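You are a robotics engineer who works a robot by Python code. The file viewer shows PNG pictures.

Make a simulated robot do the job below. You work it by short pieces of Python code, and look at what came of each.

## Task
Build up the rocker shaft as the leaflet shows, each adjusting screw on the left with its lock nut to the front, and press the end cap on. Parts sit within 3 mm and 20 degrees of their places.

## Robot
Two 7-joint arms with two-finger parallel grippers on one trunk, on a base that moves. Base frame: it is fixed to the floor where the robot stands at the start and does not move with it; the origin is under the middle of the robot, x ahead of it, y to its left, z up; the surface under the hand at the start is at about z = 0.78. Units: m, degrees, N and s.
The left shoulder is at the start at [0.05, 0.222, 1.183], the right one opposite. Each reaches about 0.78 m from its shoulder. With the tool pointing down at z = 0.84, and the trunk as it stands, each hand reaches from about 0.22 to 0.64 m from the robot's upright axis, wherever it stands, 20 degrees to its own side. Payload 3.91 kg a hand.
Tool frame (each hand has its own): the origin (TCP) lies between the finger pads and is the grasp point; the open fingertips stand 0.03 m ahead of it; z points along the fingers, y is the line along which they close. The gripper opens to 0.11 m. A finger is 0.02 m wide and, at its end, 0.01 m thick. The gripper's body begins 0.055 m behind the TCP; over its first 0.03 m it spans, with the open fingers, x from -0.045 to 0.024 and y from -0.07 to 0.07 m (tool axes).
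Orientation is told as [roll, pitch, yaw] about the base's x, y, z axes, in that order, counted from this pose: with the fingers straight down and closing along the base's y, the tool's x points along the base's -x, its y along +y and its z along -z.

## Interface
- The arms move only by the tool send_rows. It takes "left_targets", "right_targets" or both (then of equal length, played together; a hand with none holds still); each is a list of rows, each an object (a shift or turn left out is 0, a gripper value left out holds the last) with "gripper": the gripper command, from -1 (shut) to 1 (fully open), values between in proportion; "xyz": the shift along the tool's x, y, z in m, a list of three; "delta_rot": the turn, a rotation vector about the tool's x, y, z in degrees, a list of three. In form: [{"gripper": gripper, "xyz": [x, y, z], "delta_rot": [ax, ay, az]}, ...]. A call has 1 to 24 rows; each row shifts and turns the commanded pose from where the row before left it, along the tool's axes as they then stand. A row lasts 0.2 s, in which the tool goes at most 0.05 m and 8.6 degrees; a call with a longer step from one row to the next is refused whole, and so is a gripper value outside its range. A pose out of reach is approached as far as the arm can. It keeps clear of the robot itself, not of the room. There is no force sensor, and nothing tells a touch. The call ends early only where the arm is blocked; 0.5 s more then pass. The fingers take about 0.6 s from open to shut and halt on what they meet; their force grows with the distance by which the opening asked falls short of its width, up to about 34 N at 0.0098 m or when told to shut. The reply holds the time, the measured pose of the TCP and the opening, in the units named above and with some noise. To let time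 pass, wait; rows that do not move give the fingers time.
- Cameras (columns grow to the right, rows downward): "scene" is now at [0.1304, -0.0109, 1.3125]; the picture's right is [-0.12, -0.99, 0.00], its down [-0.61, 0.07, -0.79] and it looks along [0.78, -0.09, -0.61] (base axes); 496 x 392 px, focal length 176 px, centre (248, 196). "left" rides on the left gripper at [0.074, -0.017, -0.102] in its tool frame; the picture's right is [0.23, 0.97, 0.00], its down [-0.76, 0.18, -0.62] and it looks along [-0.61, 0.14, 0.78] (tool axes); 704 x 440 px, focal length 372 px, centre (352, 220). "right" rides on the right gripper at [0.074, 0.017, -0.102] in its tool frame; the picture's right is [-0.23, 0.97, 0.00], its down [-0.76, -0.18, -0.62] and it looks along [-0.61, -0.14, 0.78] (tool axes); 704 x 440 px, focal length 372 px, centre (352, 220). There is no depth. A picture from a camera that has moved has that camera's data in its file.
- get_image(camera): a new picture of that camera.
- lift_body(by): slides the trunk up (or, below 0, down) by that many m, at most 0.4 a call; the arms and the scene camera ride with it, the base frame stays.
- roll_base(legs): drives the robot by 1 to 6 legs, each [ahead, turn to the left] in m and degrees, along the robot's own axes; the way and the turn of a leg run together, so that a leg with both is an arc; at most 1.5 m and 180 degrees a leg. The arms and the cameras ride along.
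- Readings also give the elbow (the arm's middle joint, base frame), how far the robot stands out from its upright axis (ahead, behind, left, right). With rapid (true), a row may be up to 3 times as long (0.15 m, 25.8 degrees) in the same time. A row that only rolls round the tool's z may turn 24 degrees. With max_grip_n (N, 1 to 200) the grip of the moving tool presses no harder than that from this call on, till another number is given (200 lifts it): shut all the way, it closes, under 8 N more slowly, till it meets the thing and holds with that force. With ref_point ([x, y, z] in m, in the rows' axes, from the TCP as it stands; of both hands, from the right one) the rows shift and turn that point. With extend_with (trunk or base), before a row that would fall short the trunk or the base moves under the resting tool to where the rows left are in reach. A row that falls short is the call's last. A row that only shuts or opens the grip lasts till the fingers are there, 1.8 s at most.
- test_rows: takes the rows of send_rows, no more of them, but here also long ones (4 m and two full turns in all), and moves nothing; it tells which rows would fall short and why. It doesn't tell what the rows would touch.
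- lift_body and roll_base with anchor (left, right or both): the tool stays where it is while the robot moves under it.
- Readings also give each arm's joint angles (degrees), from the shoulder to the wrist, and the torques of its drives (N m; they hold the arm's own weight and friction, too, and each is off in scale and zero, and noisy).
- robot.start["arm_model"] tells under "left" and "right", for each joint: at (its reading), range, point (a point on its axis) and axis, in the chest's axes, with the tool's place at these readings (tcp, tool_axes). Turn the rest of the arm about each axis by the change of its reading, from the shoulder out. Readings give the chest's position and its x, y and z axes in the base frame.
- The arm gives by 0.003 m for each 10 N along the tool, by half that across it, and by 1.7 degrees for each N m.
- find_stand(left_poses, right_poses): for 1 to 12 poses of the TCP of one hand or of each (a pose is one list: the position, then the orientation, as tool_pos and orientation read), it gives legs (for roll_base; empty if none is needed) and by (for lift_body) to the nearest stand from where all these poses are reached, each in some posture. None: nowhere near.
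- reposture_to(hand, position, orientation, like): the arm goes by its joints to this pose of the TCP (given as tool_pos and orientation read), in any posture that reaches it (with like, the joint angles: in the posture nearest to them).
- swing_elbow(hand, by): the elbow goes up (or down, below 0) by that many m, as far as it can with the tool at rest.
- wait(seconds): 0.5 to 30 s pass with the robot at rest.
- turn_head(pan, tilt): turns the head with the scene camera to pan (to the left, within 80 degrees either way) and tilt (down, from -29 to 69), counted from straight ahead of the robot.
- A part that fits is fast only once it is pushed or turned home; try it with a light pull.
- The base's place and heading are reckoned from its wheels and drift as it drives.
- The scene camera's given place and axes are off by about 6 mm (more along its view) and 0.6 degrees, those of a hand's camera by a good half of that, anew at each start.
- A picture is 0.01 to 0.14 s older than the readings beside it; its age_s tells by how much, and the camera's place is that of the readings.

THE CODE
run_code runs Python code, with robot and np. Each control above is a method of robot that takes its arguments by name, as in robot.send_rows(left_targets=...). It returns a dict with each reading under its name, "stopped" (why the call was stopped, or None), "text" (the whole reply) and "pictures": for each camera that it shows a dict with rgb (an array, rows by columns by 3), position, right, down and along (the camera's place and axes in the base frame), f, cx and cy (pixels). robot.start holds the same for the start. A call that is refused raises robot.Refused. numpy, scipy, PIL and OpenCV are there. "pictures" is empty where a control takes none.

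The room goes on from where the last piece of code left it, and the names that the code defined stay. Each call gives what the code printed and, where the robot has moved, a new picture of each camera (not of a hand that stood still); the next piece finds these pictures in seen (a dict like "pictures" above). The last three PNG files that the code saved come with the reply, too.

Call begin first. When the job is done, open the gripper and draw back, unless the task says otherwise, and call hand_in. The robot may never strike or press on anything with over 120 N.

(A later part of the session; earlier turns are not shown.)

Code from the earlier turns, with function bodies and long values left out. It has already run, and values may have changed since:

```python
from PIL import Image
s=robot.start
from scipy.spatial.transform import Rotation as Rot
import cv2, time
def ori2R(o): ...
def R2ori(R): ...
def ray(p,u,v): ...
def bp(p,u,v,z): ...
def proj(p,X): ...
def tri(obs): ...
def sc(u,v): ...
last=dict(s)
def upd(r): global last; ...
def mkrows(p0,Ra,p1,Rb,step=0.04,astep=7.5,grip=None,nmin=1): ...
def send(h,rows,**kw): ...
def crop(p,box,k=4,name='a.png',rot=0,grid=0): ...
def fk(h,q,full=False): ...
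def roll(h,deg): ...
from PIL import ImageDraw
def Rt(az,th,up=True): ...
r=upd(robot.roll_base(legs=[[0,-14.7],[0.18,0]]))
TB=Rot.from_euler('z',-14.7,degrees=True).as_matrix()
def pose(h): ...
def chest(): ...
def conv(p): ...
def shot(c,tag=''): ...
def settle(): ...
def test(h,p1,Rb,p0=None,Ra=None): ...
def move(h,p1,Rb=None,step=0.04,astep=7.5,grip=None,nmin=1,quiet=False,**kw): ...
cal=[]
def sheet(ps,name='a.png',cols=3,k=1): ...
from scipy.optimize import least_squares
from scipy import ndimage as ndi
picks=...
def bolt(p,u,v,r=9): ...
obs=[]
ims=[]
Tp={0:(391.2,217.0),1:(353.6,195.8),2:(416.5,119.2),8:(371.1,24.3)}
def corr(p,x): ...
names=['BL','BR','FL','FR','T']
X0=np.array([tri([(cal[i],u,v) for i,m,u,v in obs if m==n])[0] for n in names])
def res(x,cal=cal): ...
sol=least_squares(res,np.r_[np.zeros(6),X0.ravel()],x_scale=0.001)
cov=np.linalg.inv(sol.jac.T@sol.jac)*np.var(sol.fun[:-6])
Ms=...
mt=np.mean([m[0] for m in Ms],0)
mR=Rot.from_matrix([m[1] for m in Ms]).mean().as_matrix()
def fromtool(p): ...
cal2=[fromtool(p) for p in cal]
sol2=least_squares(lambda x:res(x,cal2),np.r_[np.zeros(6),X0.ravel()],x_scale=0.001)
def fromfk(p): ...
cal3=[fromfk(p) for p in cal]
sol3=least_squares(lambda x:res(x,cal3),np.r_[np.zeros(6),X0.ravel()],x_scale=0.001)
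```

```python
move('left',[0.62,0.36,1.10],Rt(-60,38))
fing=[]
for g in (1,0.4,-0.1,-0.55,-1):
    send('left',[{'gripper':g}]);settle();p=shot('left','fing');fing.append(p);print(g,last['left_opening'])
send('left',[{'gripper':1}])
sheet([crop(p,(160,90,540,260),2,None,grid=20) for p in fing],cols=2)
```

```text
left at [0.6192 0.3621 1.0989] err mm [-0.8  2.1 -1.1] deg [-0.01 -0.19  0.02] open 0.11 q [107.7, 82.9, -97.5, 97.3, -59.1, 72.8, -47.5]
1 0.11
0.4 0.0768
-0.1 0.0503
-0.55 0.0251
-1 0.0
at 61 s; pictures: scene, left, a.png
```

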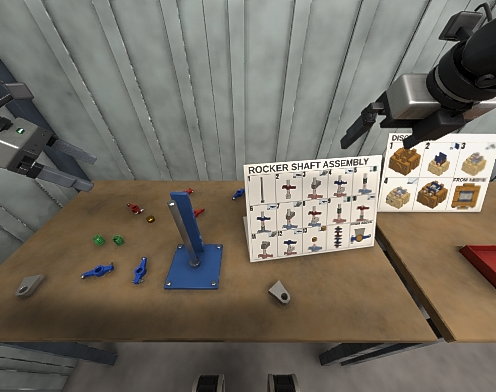

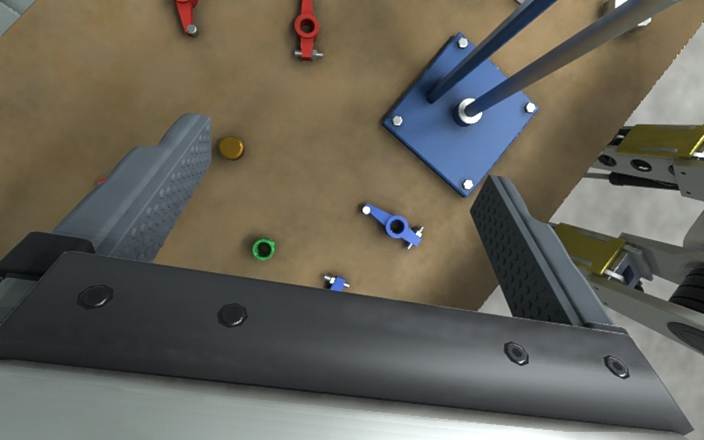

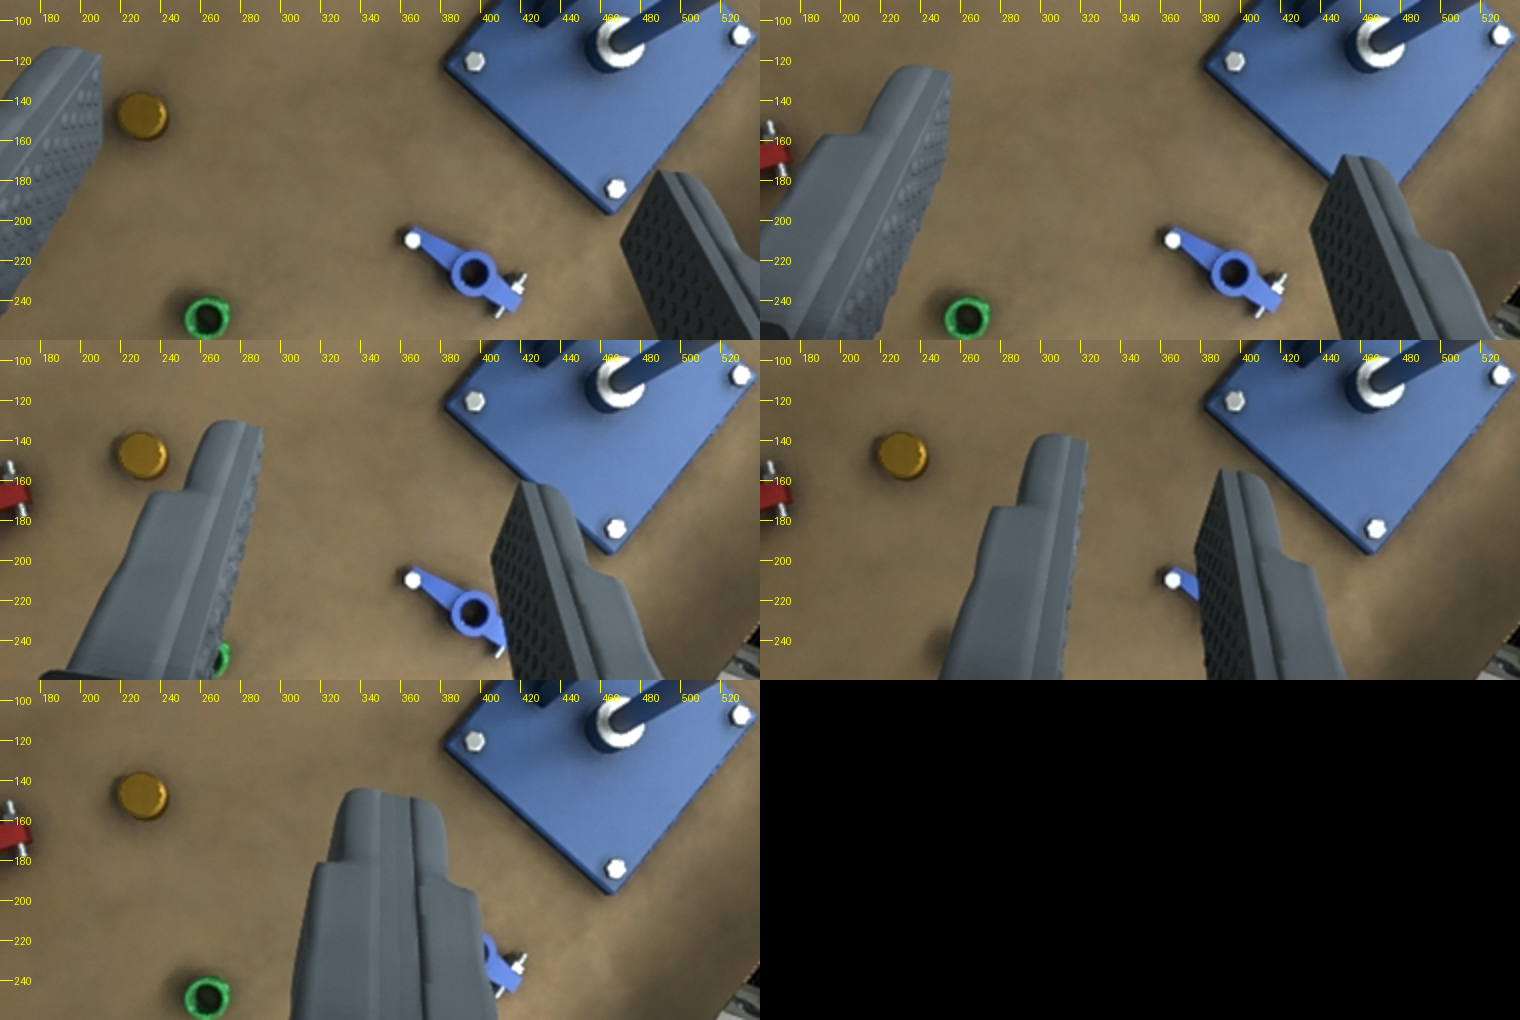

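```python
fobs=[((0.01,-0.055,0.03),(211,117)),((-0.01,-0.055,0.03),(211,163)),((0.01,0.055,0.03),(489.5,174.5)),((-0.01,0.055,0.03),(470,211)),
((0.01,-0.0384,0.03),(255,126)),((0.01,0.0384,0.03),(452,167)),((-0.01,0.0384,0.03),(434.5,204.5)),
((0.01,-0.02515,0.03),(291,133)),((0.01,0.02515,0.03),(420.5,160.3)),((-0.01,0.02515,0.03),(405,199)),
((0.01,-0.01255,0.03),(323.5,140)),((0.01,0.01255,0.03),(390.5,154.3)),((-0.01,0.01255,0.03),(377,194))]
pc=dict(position=mt,right=mR[:,0],down=mR[:,1],along=mR[:,2],f=371.8,cx=352.,cy=220.)
for X,uv in fobs: print(X,proj(pc,X)-uv, proj(corr(pc,sol.x[:6]),X)-uv)
cal.append(fing[0])
views=[([0.66,0.36,1.00],-100,30),([0.60,0.33,0.96],-60,20),([0.57,0.33,0.95],0,30),([0.55,0.34,0.95],40,20)]
for pos,az,th in views:
    t=test('left',pos,Rt(az,th))
    if 'every' not in t: print(t); continue
    move('left',pos,Rt(az,th));settle();cal.append(shot('left','cal'))
sheet(cal[10:],cols=2)
```

```text
(0.01, -0.055, 0.03) [ 3.9187 -4.0299] [5.1613 2.8596]
(-0.01, -0.055, 0.03) [ 3.7611 -3.3941] [5.2779 2.5449]
(0.01, 0.055, 0.03) [ 0.1872 -3.0325] [-0.1921  1.118 ]
(-0.01, 0.055, 0.03) [-0.6788 -1.5805] [-0.6838  2.0339]
(0.01, -0.0384, 0.03) [ 5.2877 -3.3709] [6.1418 3.0416]
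(0.01, 0.0384, 0.03) [-0.1544 -3.5888] [-0.4146  0.9176]
(-0.01, 0.0384, 0.03) [-0.4879 -1.99  ] [-0.371   1.9301]
(0.01, -0.02515, 0.03) [ 4.4257 -2.8902] [5.0116 3.1597]
(0.01, 0.02515, 0.03) [ 0.2866 -3.5012] [0.1491 1.3024]
(-0.01, 0.02515, 0.03) [ 0.0918 -2.1492] [0.33   2.0253]
(0.01, -0.01255, 0.03) [ 4.4913 -2.957 ] [4.8542 2.7619]
(0.01, 0.01255, 0.03) [ 0.0191 -3.9451] [0.0228 1.1527]
(-0.01, 0.01255, 0.03) [-0.0393 -2.6541] [0.3354 1.7714]
left at [0.6597 0.3593 0.9989] err mm [-0.3 -0.7 -1.1] deg [-0.35  0.33 -0.25] open 0.11 q [96.0, 60.0, -104.1, 68.2, -53.4, 85.6, -95.9]
left at [0.5994 0.331  0.9615] err mm [-0.6  1.   1.5] deg [ 0.32 -0.36  0.27] open 0.11 q [105.5, 77.0, -115.1, 107.5, -79.0, 62.3, -33.9]
left at [0.5706 0.3306 0.9502] err mm [0.6 0.6 0.2] deg [-0.   0.3  0.1] open 0.11 q [99.8, 85.6, -115.7, 130.9, -124.8, 58.5, 55.7]
left at [0.5504 0.3383 0.9479] err mm [ 0.4 -1.7 -2.1] deg [-0.21 -0.04  0.33] open 0.11 q [97.7, 76.8, -111.5, 128.8, -117.8, 79.4, 96.7]
at 70 s; pictures: scene, left, a.png
```

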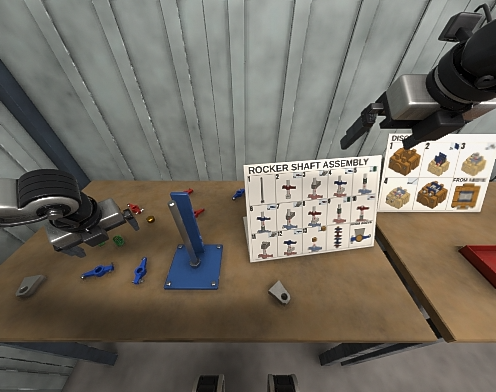

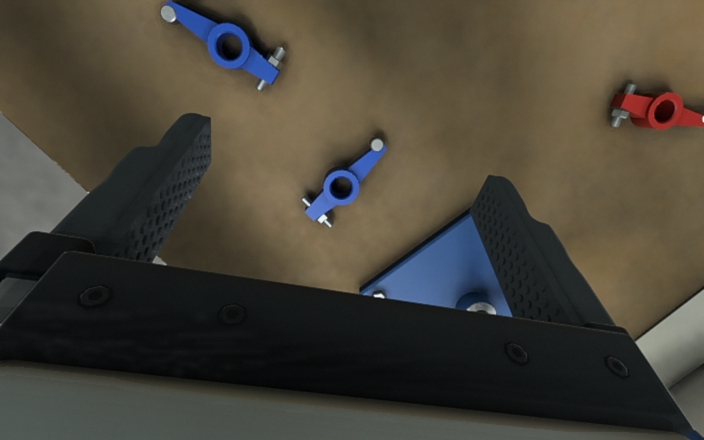

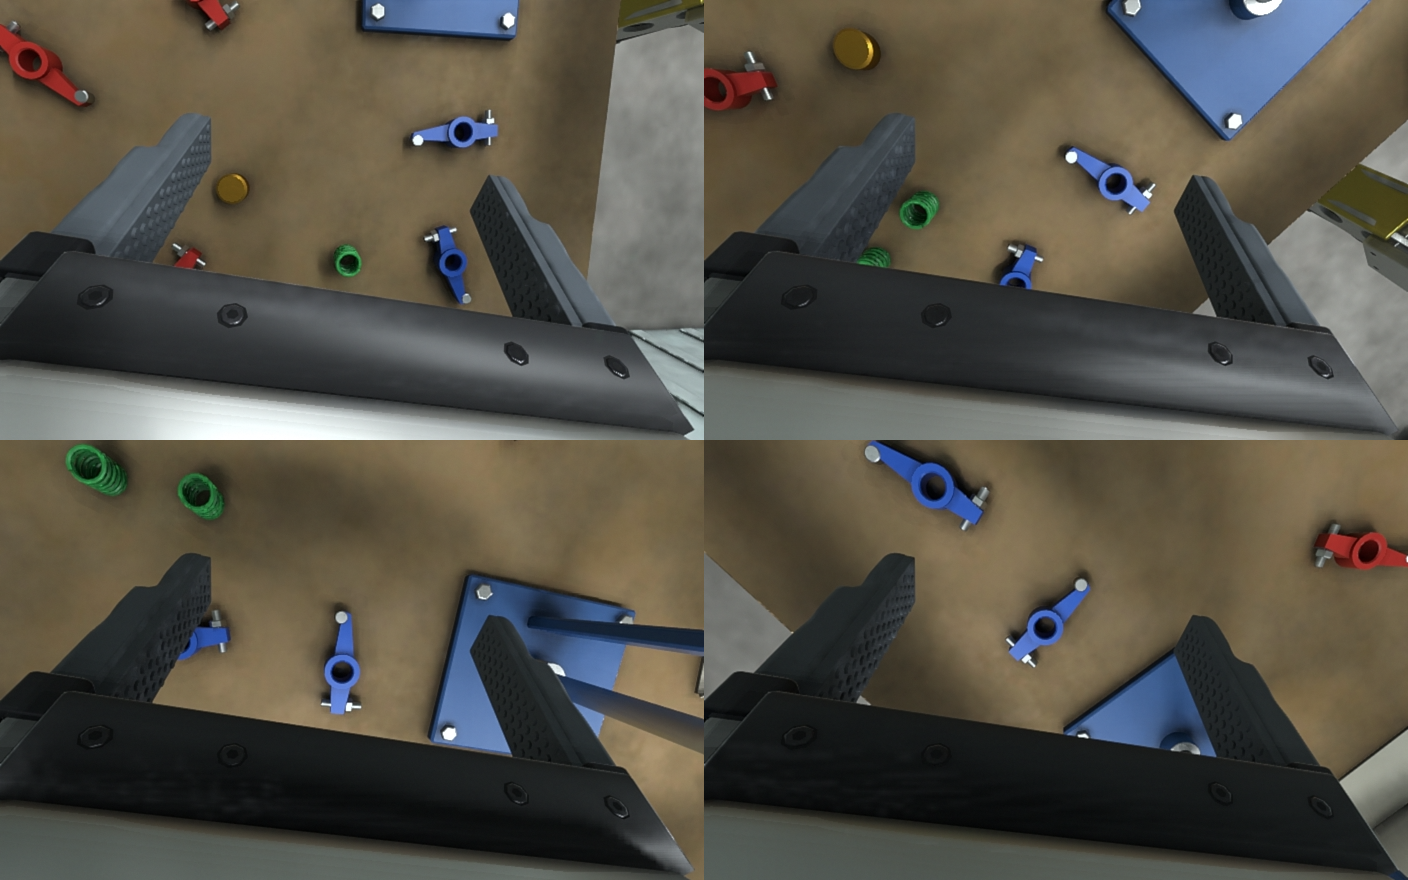

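```python
extra={3:dict(V=(325,264)),4:dict(V=(296,236)),5:dict(V=(245,226)),7:dict(V=(234,237)),8:dict(V=(351,274)),
9:dict(V=(366,210),BL=(397,121),BR=(462,44),FR=(530,107),FL=(468,184)),10:dict(V=(417,140),BL=(378,12),FL=(508,20)),11:dict(V=(367,156),FL=(530,121)),12:dict(V=(341,177),BL=(484,152),FL=(449,293)),13:dict(V=(377,145))}
obs=[o for o in obs if o[0]<9 and o[1]!='V'];ims=[]
def vpad(p,u,v,r=9):
    u=int(round(u));v=int(round(v))
    a=p['rgb'][v-r:v+r+1,u-r:u+r+1].astype(float)
    w=a.min(2); hi=np.percentile(w[r-2:r+3,r-2:r+3],50); lo=np.percentile(w,40)
    m=w>(lo+0.6*(hi-lo)); lab,n=ndi.label(m); m=lab==lab[r,r]
    ww=np.clip((w-lo)/(hi-lo)*2-0.6,0,1)*ndi.binary_dilation(m)
    yy,xx=np.mgrid[:2*r+1,:2*r+1]
    return (u-r+(ww*xx).sum()/ww.sum()+0.5, v-r+(ww*yy).sum()/ww.sum()+0.5)
for i,dct in extra.items():
    for n,(u,v) in dct.items():
        u,v=(vpad if n=='V' else bolt)(cal[i],u,v)
        obs.append([i,n,u,v])
        im=crop(cal[i],(int(u)-16,int(v)-16,int(u)+16,int(v)+16),7,None);d=ImageDraw.Draw(im)
        x=(u-int(u)+16)*7;y=(v-int(v)+16)*7;d.line([(x-9,y),(x+9,y)],fill='red');d.line([(x,y-9),(x,y+9)],fill='red');d.text((2,2),f'{i}{n} {u:.1f},{v:.1f}',fill='yellow');ims.append(im)
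sheet(ims,cols=7)
names=['BL','BR','FL','FR','T','V']
X0=np.array([tri([(cal[i],u,v) for i,m,u,v in obs if m==n])[0] for n in names])
Ms=[(p['tool'][1].T@(p['position']-p['tool'][0]),p['tool'][1].T@np.array([p['right'],p['down'],p['along']]).T) for p in cal]
print(np.mean([m[0] for m in Ms],0))
mt=np.array([0.0743,-0.0174,-0.102]);mR=Rot.from_matrix([m[1] for m in Ms]).mean().as_matrix()
pc=dict(position=mt,right=mR[:,0],down=mR[:,1],along=mR[:,2],f=371.8,cx=352.,cy=220.)
def res2(x,cal,wf=1):
    X=x[9:].reshape(-1,3);cs=[corr(p,x[:6]) for p in cal]
    r=[proj(cs[i],X[names.index(n)])-[u,v] for i,n,u,v in obs]
    c=corr(pc,x[:6])
    rf=[proj(c,np.array(Xf)+[np.sign(Xf[0])*x[6],np.sign(Xf[1])*x[7],x[8]])-uv for Xf,uv in fobs]
    return np.r_[np.ravel(r),wf*0.5*np.ravel(rf),x[:3]/0.003*0.5,x[3:6]/0.006*0.5,x[6:9]/0.001*0.5]
for nm,cc in (('pic',cal),('tool',[fromtool(p) for p in cal]),('fk',[fromfk(p) for p in cal])):
  for wf in (0,1):
    so=least_squares(res2,np.r_[np.zeros(9),X0.ravel()],x_scale=0.001,args=(cc,wf))
    print(nm,wf,so.x[:3]*1000,np.degrees(so.x[3:6]),so.x[6:9]*1000,np.std(so.fun[:2*len(obs)]),np.std(so.fun[2*len(obs):-9]))
    if nm=='pic' and wf: solL=so;print(so.x[9:].reshape(-1,3))
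rr=solL.fun[:2*len(obs)].reshape(-1,2)
for i in range(len(cal)): print(i,np.round(rr[[k for k,o in enumerate(obs) if o[0]==i]].ravel(),1))
```

```text
[ 0.0746 -0.0177 -0.1018]
pic 0 [ 0.8804 -2.1923 -2.6231] [-0.1719 -0.2589  0.2517] [-0.  0. -0.] 0.4828433174855754 0.0
pic 1 [ 0.8368 -1.8749 -2.108 ] [-0.1292 -0.2505  0.2332] [-0.0241  1.3085  0.4018] 0.4894219837944644 0.23830498744980105
[[0.6174 0.2173 0.7995]
 [0.6172 0.0909 0.7983]
 [0.5021 0.2172 0.7988]
 [0.5022 0.0923 0.7995]
 [0.5605 0.1552 1.059 ]
 [0.5778 0.3213 0.7979]]
tool 0 [ 1.763  -2.1197 -0.9925] [-0.1686 -0.2612  0.0799] [-0.  0.  0.] 0.6369559491109276 0.0
tool 1 [ 0.6482 -2.1552 -0.6865] [-0.1835 -0.1158  0.118 ] [-0.1389  0.9964  0.3572] 0.65657774665442 0.2253226477475548
fk 0 [ 1.227  -0.4774  0.3838] [ 0.0881 -0.1801  0.0843] [-0. -0.  0.] 0.6477162213189127 0.0
fk 1 [ 0.4769 -0.9574  0.0806] [ 0.0157 -0.0869  0.1396] [-0.3011  0.584  -1.0014] 0.6602910860085478 0.23816703097501007
0 [-0.1  0.3 -0.6  0.3 -0.9  0.7]
1 [ 0.3 -0.4  0.5 -0.8]
2 [-0.  -0.7 -0.2 -0.2 -0.  -0.5 -0.3 -0.7  0.2 -1.3]
3 [ 0.2 -0.7  0.3 -0.5  0.3 -0.2  0.4 -0.4  0.7 -0.3]
4 [-0.4 -0.4 -0.2 -0.2 -0.2 -0.4  0.1 -0.4]
5 [ 0.7 -0.1  0.6 -0.2  0.5  0.   0.5 -0.3]
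6 [-0.1  0.3 -0.6  0.3 -0.3  0.6]
7 [-0.2  0.5 -0.8  0.2 -0.2  0.6 -0.6  0.1 -0.4  0.1]
8 [ 0.2  1.   0.1  1.2 -0.1  1.1 -0.1  1.1  0.1  0.7]
9 [-0.   0.2 -0.3  0.2  0.  -0.1 -0.1  0.3 -0.2  0.4]
10 [ 0.  -0.4 -0.1 -0.8  0.2 -0.5]
11 [-0.2 -0.  -0.1 -0.1]
12 [0.3 1.  0.1 0.3 0.1 0.5]
13 [ 0.5 -1.5]
at 70 s; pictures: a.png
```

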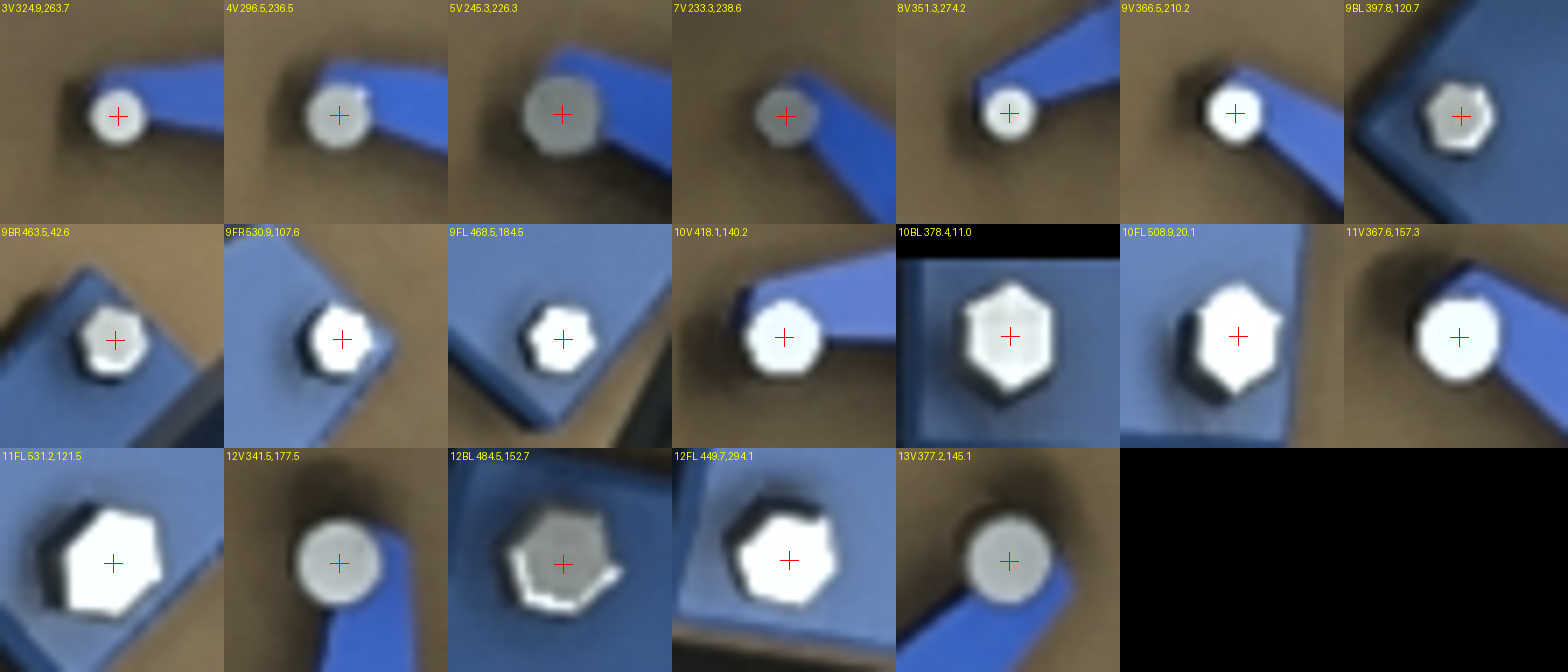

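```python
CAL={'left':solL.x[:6].copy(),'right':np.zeros(6),'scene':np.zeros(6)}
def cc(p): return corr(p,CAL[p['cam']])
def shotc(c,tag=''): return cc(shot(c,tag))
def ortho(p,c,z,half=0.06,k=8000,az=0,grid=0.01):
    # top view: up = direction az (bench axes), centred on c
    n=int(2*half*k);a=np.radians(az);e1=np.array([np.cos(a),np.sin(a),0]);e2=np.array([np.sin(a),-np.cos(a),0])
    jj,ii=np.meshgrid(np.arange(n)+.5,np.arange(n)+.5)
    X=np.array([c[0],c[1],z])+((n/2-ii)/k)[...,None]*e1+((jj-n/2)/k)[...,None]*e2
    uv=proj(p,X.reshape(-1,3)).reshape(n,n,2).astype(np.float32)-0.5
    im=Image.fromarray(cv2.remap(p['rgb'],uv[...,0],uv[...,1],cv2.INTER_CUBIC));d=ImageDraw.Draw(im)
    if grid:
        m=int(half/grid)
        for i in range(-m,m+1):
            for j in range(-m,m+1):
                x=n/2+j*grid*k;y=n/2+i*grid*k;L=6 if i==0 and j==0 else 2
                d.line([(x-L,y),(x+L,y)],fill='yellow');d.line([(x,y-L),(x,y+L)],fill='yellow')
    return im
move('left',[0.53,0.32,0.93],Rt(0,35))
move('left',[0.535,0.315,0.86],Rt(0,45));settle();pa=shotc('left','blue2')
move('left',[0.53,0.33,0.89],Rt(-40,45))
move('left',[0.535,0.37,0.885],Rt(-80,62));settle();pb=shotc('left','blue2')
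sheet([ortho(pa,(0.535,0.316),0.797,0.05,7000),ortho(pb,(0.535,0.316),0.797,0.05,7000)],'a.png',2)
sheet([pa,pb],'b.png',2)
```

```text
left at [0.5294 0.3199 0.9324] err mm [-0.6 -0.1  2.4] deg [ 0.33 -0.1  -0.47] open 0.11 q [89.8, 92.6, -115.5, 140.4, -143.4, 54.8, 64.8]
left at [0.5354 0.3166 0.8569] err mm [ 0.4  1.6 -3.1] deg [-0.28  0.1   0.12] open 0.11 q [-30.5, 44.6, 3.4, 132.1, -162.9, 53.8, 33.0]
left at [0.5295 0.329  0.8905] err mm [-0.5 -1.   0.5] deg [ 0.06  0.08 -0.  ] open 0.11 q [-59.5, 74.8, 31.3, 122.3, -90.9, 28.2, -30.5]
left at [0.5348 0.3691 0.8859] err mm [-0.2 -0.9  0.9] deg [ 0.06 -0.32  0.32] open 0.11 q [-7.1, 64.7, -4.6, 82.3, -50.2, 78.7, -100.9]
at 80 s; pictures: scene, left, a.png, b.png
```

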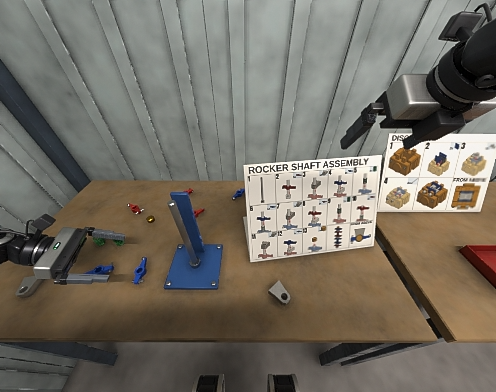

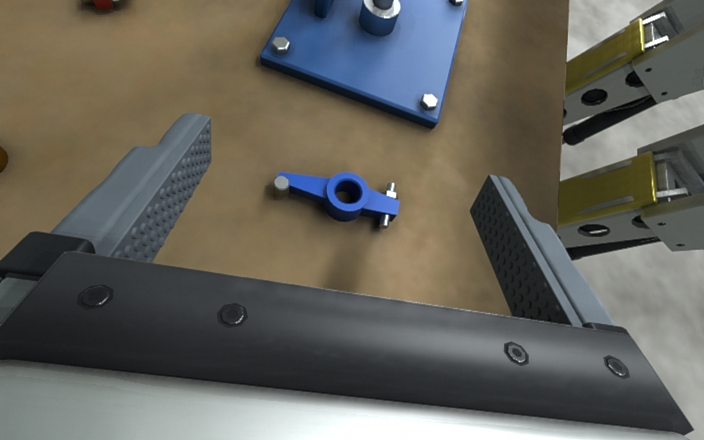

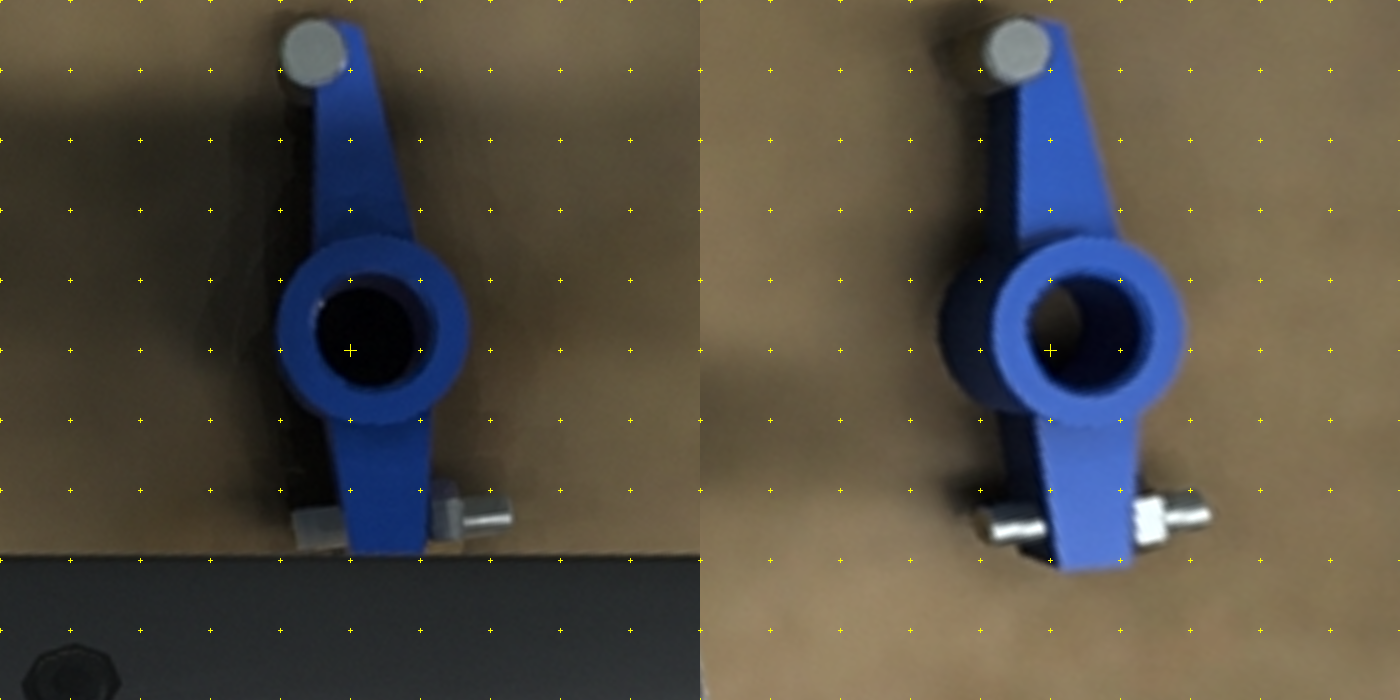

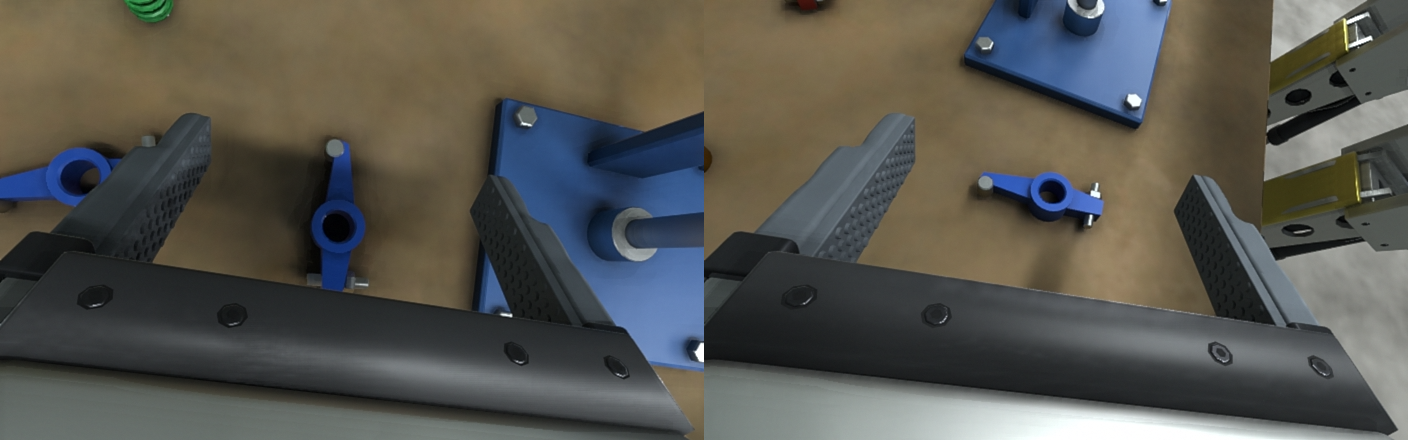

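```python
print(last['left_elbow'],TB.T@np.array(last['left_elbow']))
def samp(p,uv):
    uv=uv.astype(np.float32)-0.5
    return cv2.remap(p['rgb'].astype(np.float32),uv[...,0],uv[...,1],cv2.INTER_CUBIC,borderMode=cv2.BORDER_REPLICATE)
def circ(c,r,ang,n=None):
    if n is None: e1,e2=np.array([1.,0,0]),np.array([0,1.,0])
    else:
        e1=np.cross([0,1.,0],n);e1/=np.linalg.norm(e1);e2=np.cross(n,e1)
    return np.array(c)+r*(np.cos(ang)[:,None]*e1+np.sin(ang)[:,None]*e2)
def edges(p,X,Xo,w=3):
    # X: model points, Xo: points just outside; returns edge pixels, normals, strength
    uv=proj(p,X);t=np.gradient(uv,axis=0);n=np.c_[t[:,1],-t[:,0]];n/=np.linalg.norm(n,axis=1)[:,None]
    n*=np.sign(((proj(p,Xo)-uv)*n).sum(1))[:,None]
    ss=np.arange(-w-1,w+1.01,0.25);I=samp(p,uv[:,None]+ss[None,:,None]*n[:,None])
    G=np.linalg.norm(ndi.gaussian_filter1d(I,2,axis=1,order=1),axis=2)*4
    G=ndi.gaussian_filter1d(G,0.8,axis=0)
    Gi=G[:,4:-4]*np.exp(-0.5*(ss[4:-4]/(w*1.2))**2);k=Gi.argmax(1)+4;i=np.arange(len(k))
    a,b,c=G[i,k-1],G[i,k],G[i,k+1];off=np.clip(0.5*(a-c)/(a-2*b+c-1e-9),-1,1)
    ok=(b>=a)&(b>=c)&(uv[:,0]>4)&(uv[:,0]<p['rgb'].shape[1]-4)&(uv[:,1]>4)
    return uv+(ss[k]+off*0.25)[:,None]*n,n,b*ok
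def fitmodel(views,x0,curves,ws=(4,3,2,1.5),prior=None,gmin=4):
    # curves(x,p) -> list of (X,Xo)
    x=np.array(x0,float)
    for w in ws:
        E=[[edges(p,X,Xo,w) for X,Xo in curves(x,p)] for p in views]
        def f(y):
            r=[]
            for p,Ep in zip(views,E):
                for (X,Xo),(e,n,g) in zip(curves(y,p),Ep):
                    r.append(((proj(p,X)-e)*n).sum(1)*np.clip((g-gmin)/10,0,1))
            if prior is not None: r.append(prior(y))
            return np.concatenate(r)
        so=least_squares(f,x,x_scale=0.001,loss='cauchy',f_scale=0.35);x=so.x
    return x,float(np.median(np.abs(so.fun[so.fun!=0])))
def draw(p,Xs,box=None,k=6,col=None):
    if box is None:
        uv=np.vstack([proj(p,X) for X in Xs]);c=(uv.min(0)+uv.max(0))/2;hh=max((uv.max(0)-uv.min(0)).max()/2+12,30)
        box=(int(c[0]-hh),int(c[1]-hh),int(c[0]+hh),int(c[1]+hh));k=max(2,int(640/(2*hh)))
    im=crop(p,box,k,None);d=ImageDraw.Draw(im)
    for j,X in enumerate(Xs):
        for u,v in (proj(p,X)-box[:2])*k: d.ellipse([u-1,v-1,u+1,v+1],fill=(col[j] if col else 'yellow'))
    return im
A=np.linspace(0,2*np.pi,72,endpoint=False)
def near_arc(p,c,span=60,n=30):
    a=np.arctan2(p['position'][1]-c[1],p['position'][0]-c[0]);return a+np.radians(np.linspace(-span,span,n))
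def hubc(x,p): return [(circ(x[:3],x[3],A),circ(x[:3],x[3]+.001,A)),(circ(x[:3],x[4],A),circ(x[:3],x[4]+.001,A))]
vs=[pa,pb]+[cc(cal[i]) for i in(5,10,11,12,13)]
x,e=fitmodel(vs,[0.5378,0.3135,0.801,0.0133,0.0085],hubc);print(x,e)
def botc(y,p): a=near_arc(p,x,45);return [(circ([x[0],x[1],y[0]],x[3],a),circ([x[0],x[1],y[0]],x[3]+.001,a))]
xb,e=fitmodel([pb],[0.785],botc);print(xb,e)
sheet([draw(p,[c[0] for c in hubc(x,p)]+[botc(xb,p)[0][0]]) for p in vs[:4]],'a.png',2)
def tipc(x,p):
    a=near_arc(p,x,120,40);c2=[x[0],x[1],x[2]-x[5]]
    return [(circ(x[:3],x[3],A),circ(x[:3],x[3]+.001,A)),(circ(c2,x[4],a),circ(c2,x[4]+.001,a))]
vs=[cc(cal[i]) for i in(0,1,2,8)]
xt,e=fitmodel(vs,[0.5605,0.1552,1.059,0.006,0.0078,0.002],tipc,ws=(2,1.5,1.5));print(xt,e)
sheet([draw(p,[c[0] for c in tipc(xt,p)]) for p in vs[:4]],'b.png',2)
```

```text
[0.3453, 0.417, 1.0562] [0.2282 0.491  1.0562]
[0.5377 0.3132 0.8018 0.0134 0.0085] 0.21919491009151854
[0.7849] 0.04406896777177936
[0.5606 0.1558 1.0595 0.0059 0.0079 0.0011] 0.20072209223401258
at 80 s; pictures: a.png, b.png
```

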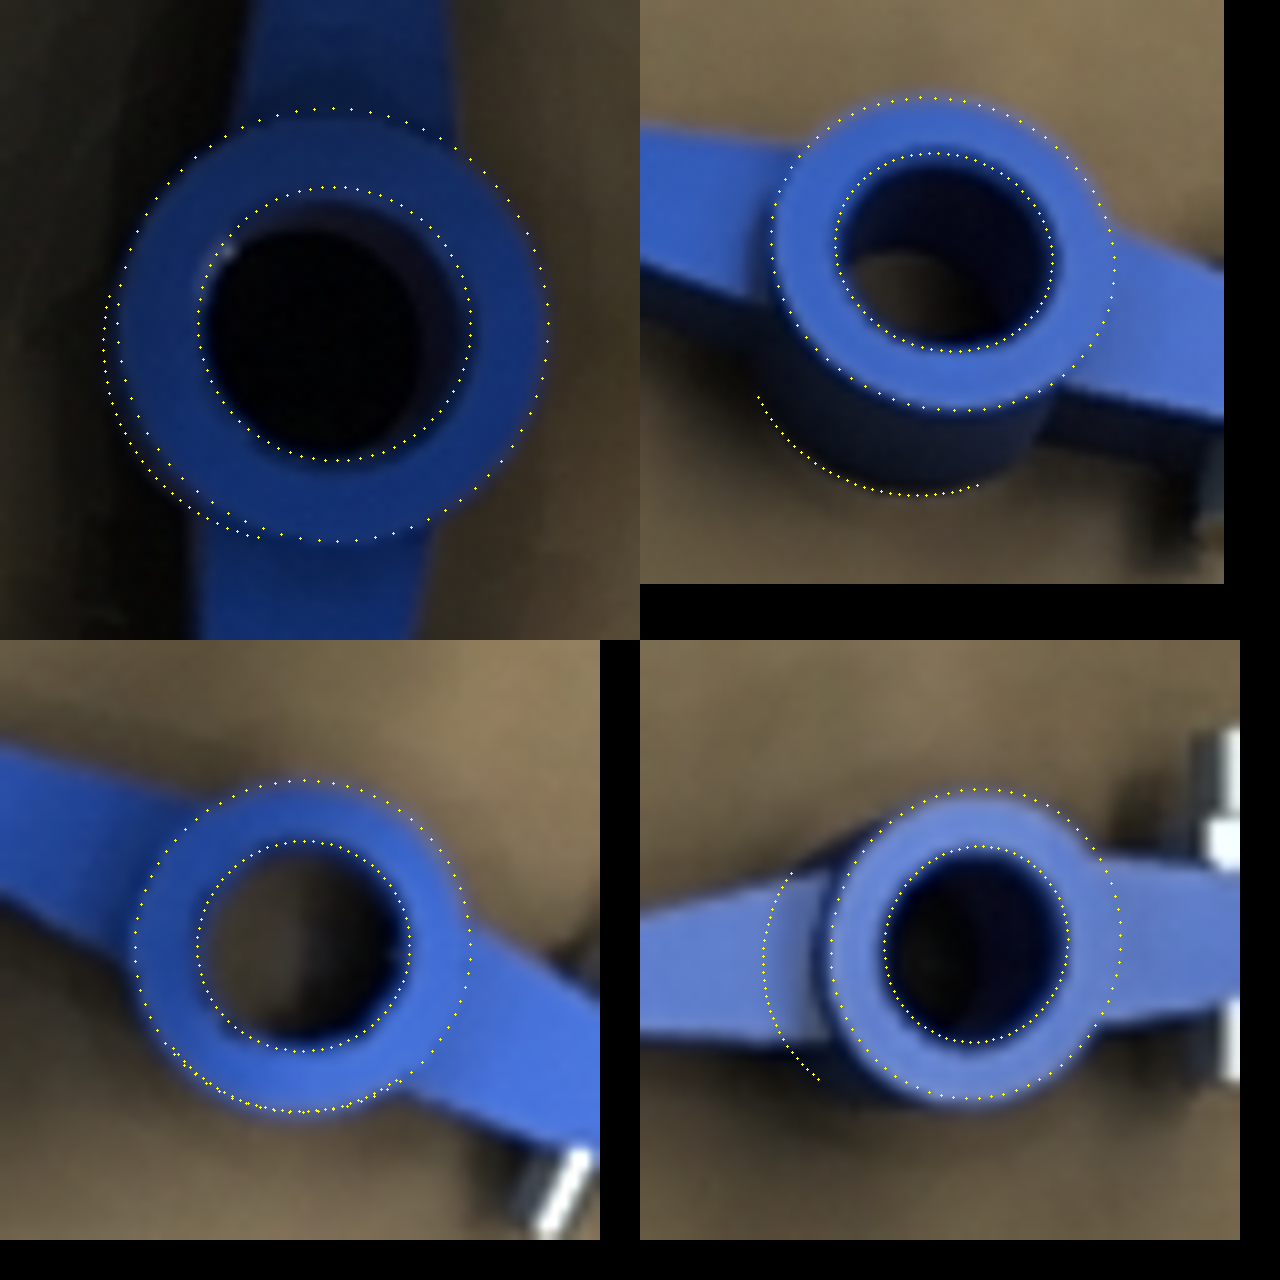

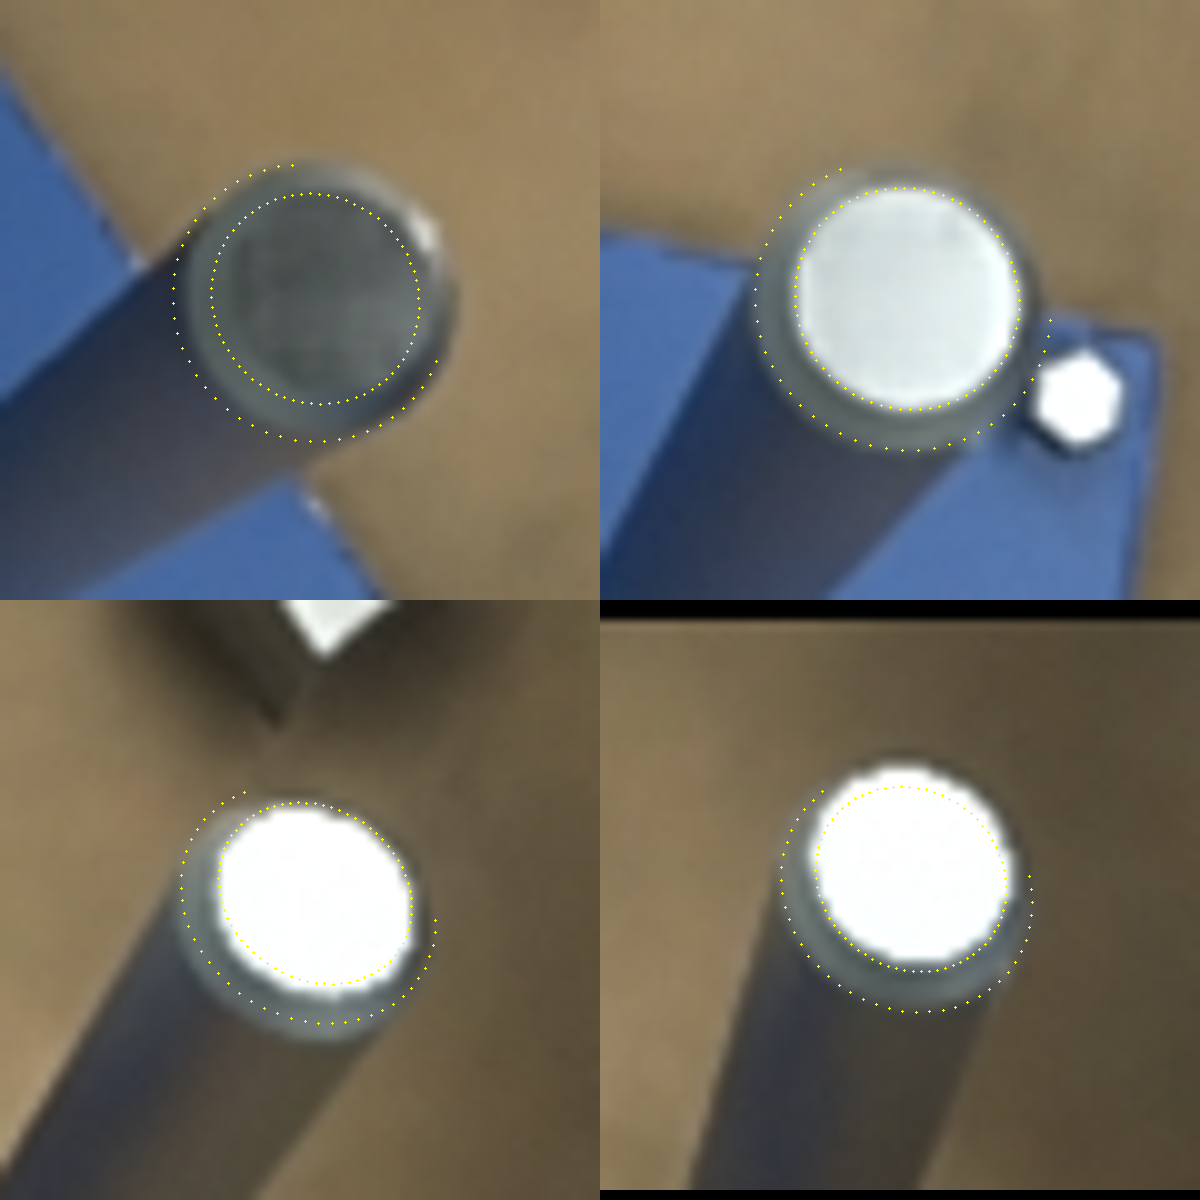

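```python
def elbow(h): return TB.T@np.array(last[h+'_elbow'])
ZT=0.784
move('left',[0.56,0.40,1.02],Rt(-50,50));print(elbow('left'))
move('left',[0.68,0.46,1.02],Rt(0,50));print(elbow('left'));settle();sv1=shotc('left','survey')
move('left',[0.78,0.36,1.14],Rt(-10,55));print(elbow('left'));settle();sv2=shotc('left','survey')
move('left',[0.83,0.10,1.16],Rt(-40,60));print(elbow('left'));settle();sv3=shotc('left','survey')
sheet([sv1,sv2,sv3],'a.png',2)
```

```text
left at [0.5583 0.3995 1.0206] err mm [-1.7 -0.5  0.6] deg [ 0.32 -0.07 -0.19] open 0.11 q [-42.9, 70.7, 47.1, 107.8, -64.2, 63.4, -54.2]
[0.1788 0.5085 1.1136]
left at [0.6824 0.4608 1.0196] err mm [ 2.4  0.8 -0.4] deg [-0.32  0.1   0.12] open 0.11 q [-47.5, 93.4, 37.4, 103.2, -111.9, 32.6, 29.1]
[0.2578 0.5162 1.1921]
left at [0.7813 0.3602 1.1388] err mm [ 1.3  0.2 -1.2] deg [ 0.23 -0.04 -0.07] open 0.11 q [-48.1, 119.4, 45.0, 91.2, -89.7, 29.9, 22.8]
[0.3552 0.4756 1.2766]
left at [0.828  0.099  1.1624] err mm [-2.  -1.   2.4] deg [-0.41 -0.18  0.05] open 0.11 q [-67.0, 146.4, 66.7, 77.6, -66.7, 24.4, -2.6]
[0.4655 0.3719 1.274 ]
at 88 s; pictures: scene, left, a.png
```

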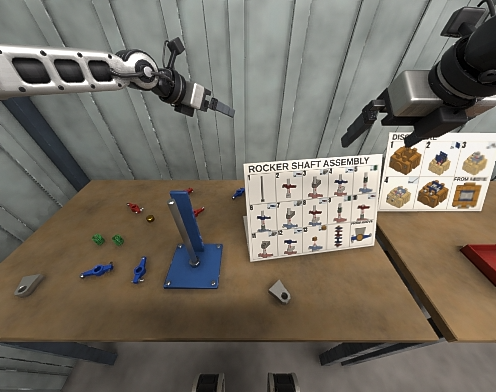

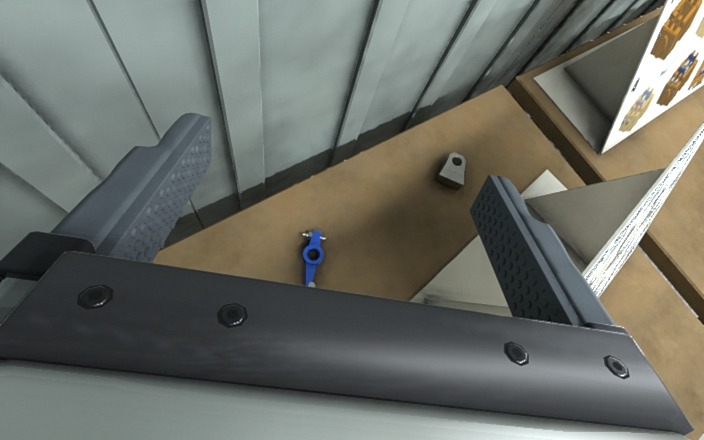

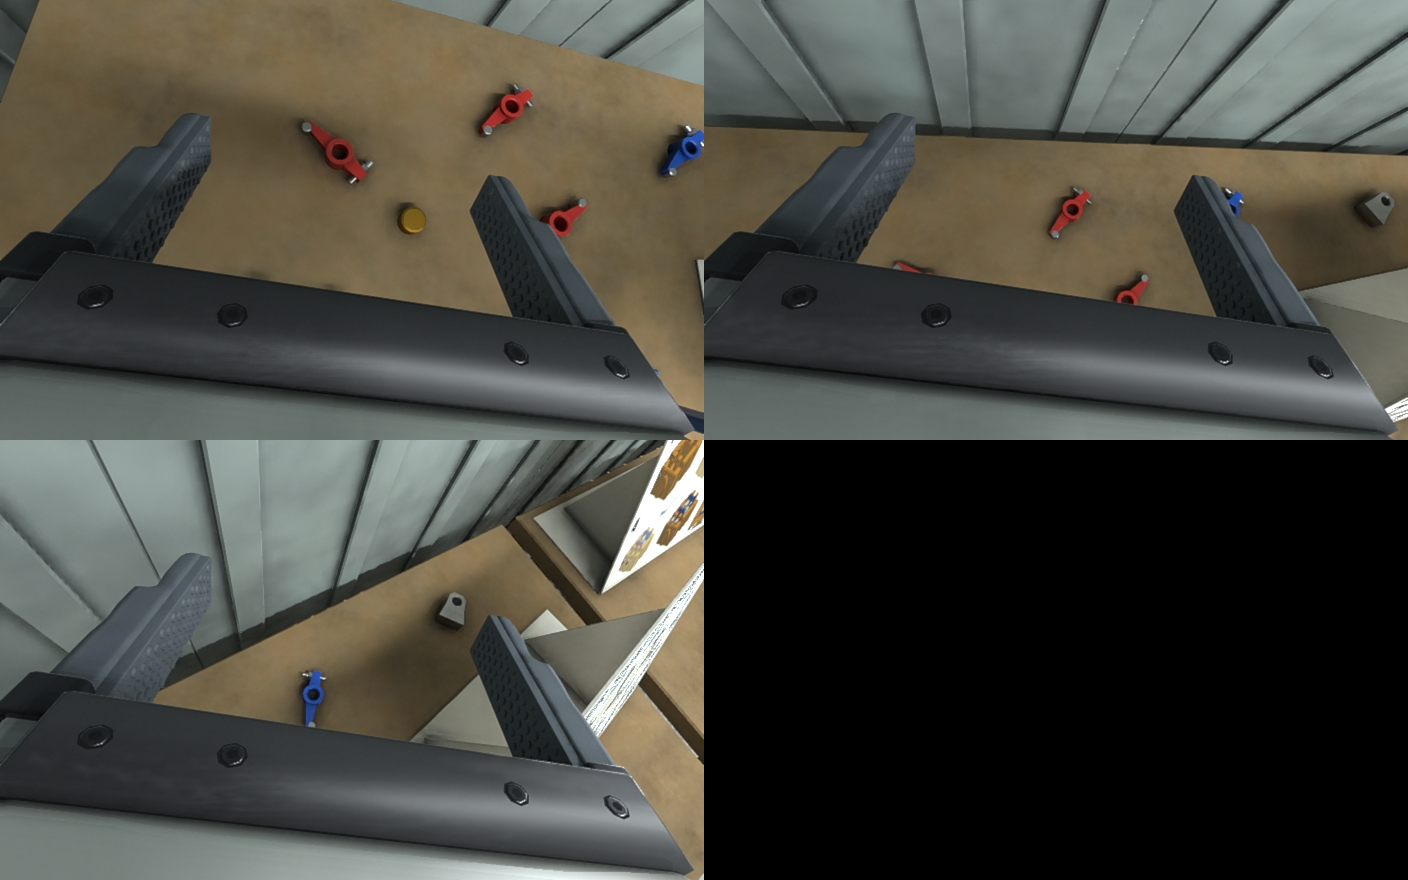

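```python
print('ped3 bore',bp(sv3,457,161,0.806),'foot corners',bp(sv3,439,176,0.806),bp(sv3,464,184,0.806))
print('blue3',bp(sv3,313,254,0.802),'screw end',bp(sv3,315,232,0.799))
print('leaflet base BL',bp(sv3,411,301,ZT+.003),'BR',bp(sv3,548,170,ZT+.003),'strut',bp(sv3,526,198,ZT+.003))
print('table back right',bp(sv3,504,85,ZT),'back edge',bp(sv3,160,250,ZT))
print('red1',bp(sv1,340,152,0.802),bp(sv1,307,127,0.8),'red2',bp(sv1,513,105,0.802),bp(sv1,486,131,0.8),'red3',bp(sv1,561,223,0.802),bp(sv1,582,203,.8),'cap',bp(sv1,412,217,0.8))
c2=cc(cal[2]);print('leaflet base',bp(c2,210,103,ZT+.003),bp(c2,353,114,ZT+.003))
sc0=conv(s['pictures']['scene']);scn=conv(seen['scene'])
print('leaflet TL',tri([(sc0,272.3,154.3),(scn,244,164)]),'TR',tri([(sc0,389,154.3),(scn,382,154.5)]))
rs=conv(r['pictures']['right']) if 'right' in r.get('pictures',{}) else None
print('BR',bp(scn,374.5,245,ZT),'BL',bp(scn,250,261,ZT))
print('ped1',bp(scn,25,287,0.806),'ped2',bp(scn,284,296,0.806))
W=Image.new('RGB',(1400,800))
acc=np.zeros((800,1400,3));
def ortho2(p,f0,f1,l0,l1,z,k):
    ff,ll=np.meshgrid(f1-(np.arange(int((f1-f0)*k))+.5)/k,l1-(np.arange(int((l1-l0)*k))+.5)/k,indexing='ij')
    uv=proj(p,np.c_[ff.ravel(),ll.ravel(),np.full(ff.size,z)]).reshape(*ff.shape,2).astype(np.float32)-.5
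    return Image.fromarray(cv2.remap(p['rgb'],uv[...,0],uv[...,1],cv2.INTER_CUBIC))
ortho2(sv3,0.6,1.05,-0.55,0.2,0.804,2000).save('a.png')
```

```text
ped3 bore [ 0.9043 -0.2414  0.806 ] foot corners [ 0.8976 -0.1972  0.806 ] [ 0.867  -0.2255  0.806 ]
blue3 [0.891  0.0337 0.802 ] screw end [0.9166 0.0145 0.799 ]
leaflet base BL [ 0.768  -0.0511  0.787 ] BR [ 0.8153 -0.3992  0.787 ] strut [ 0.7967 -0.3226  0.787 ]
table back right [ 0.9922 -0.4524  0.784 ] back edge [0.9978 0.195  0.784 ]
red1 [0.7928 0.4511 0.802 ] [0.8121 0.4868 0.8   ] red2 [0.8872 0.2716 0.802 ] [0.8505 0.2998 0.8   ] red3 [0.7649 0.2089 0.802 ] [0.7923 0.1827 0.8   ] cap [0.7422 0.3705 0.8   ]
leaflet base [0.7569 0.0169 0.787 ] [ 0.5682 -0.0135  0.787 ]
leaflet TL (array([0.7323, 0.014 , 1.0396]), [array([0.7, 0.2]), array([-1. , -0.2])]) TR (array([ 0.7598, -0.3827,  1.0531]), [array([ 0.2, -0.1]), array([-0.2,  0.1])])
BR [ 0.6355 -0.425   0.784 ] BL [ 0.5781 -0.0062  0.784 ]
ped1 [0.4922 0.5972 0.806 ] ped2 [ 0.4708 -0.0931  0.806 ]
at 88 s; pictures: a.png
```

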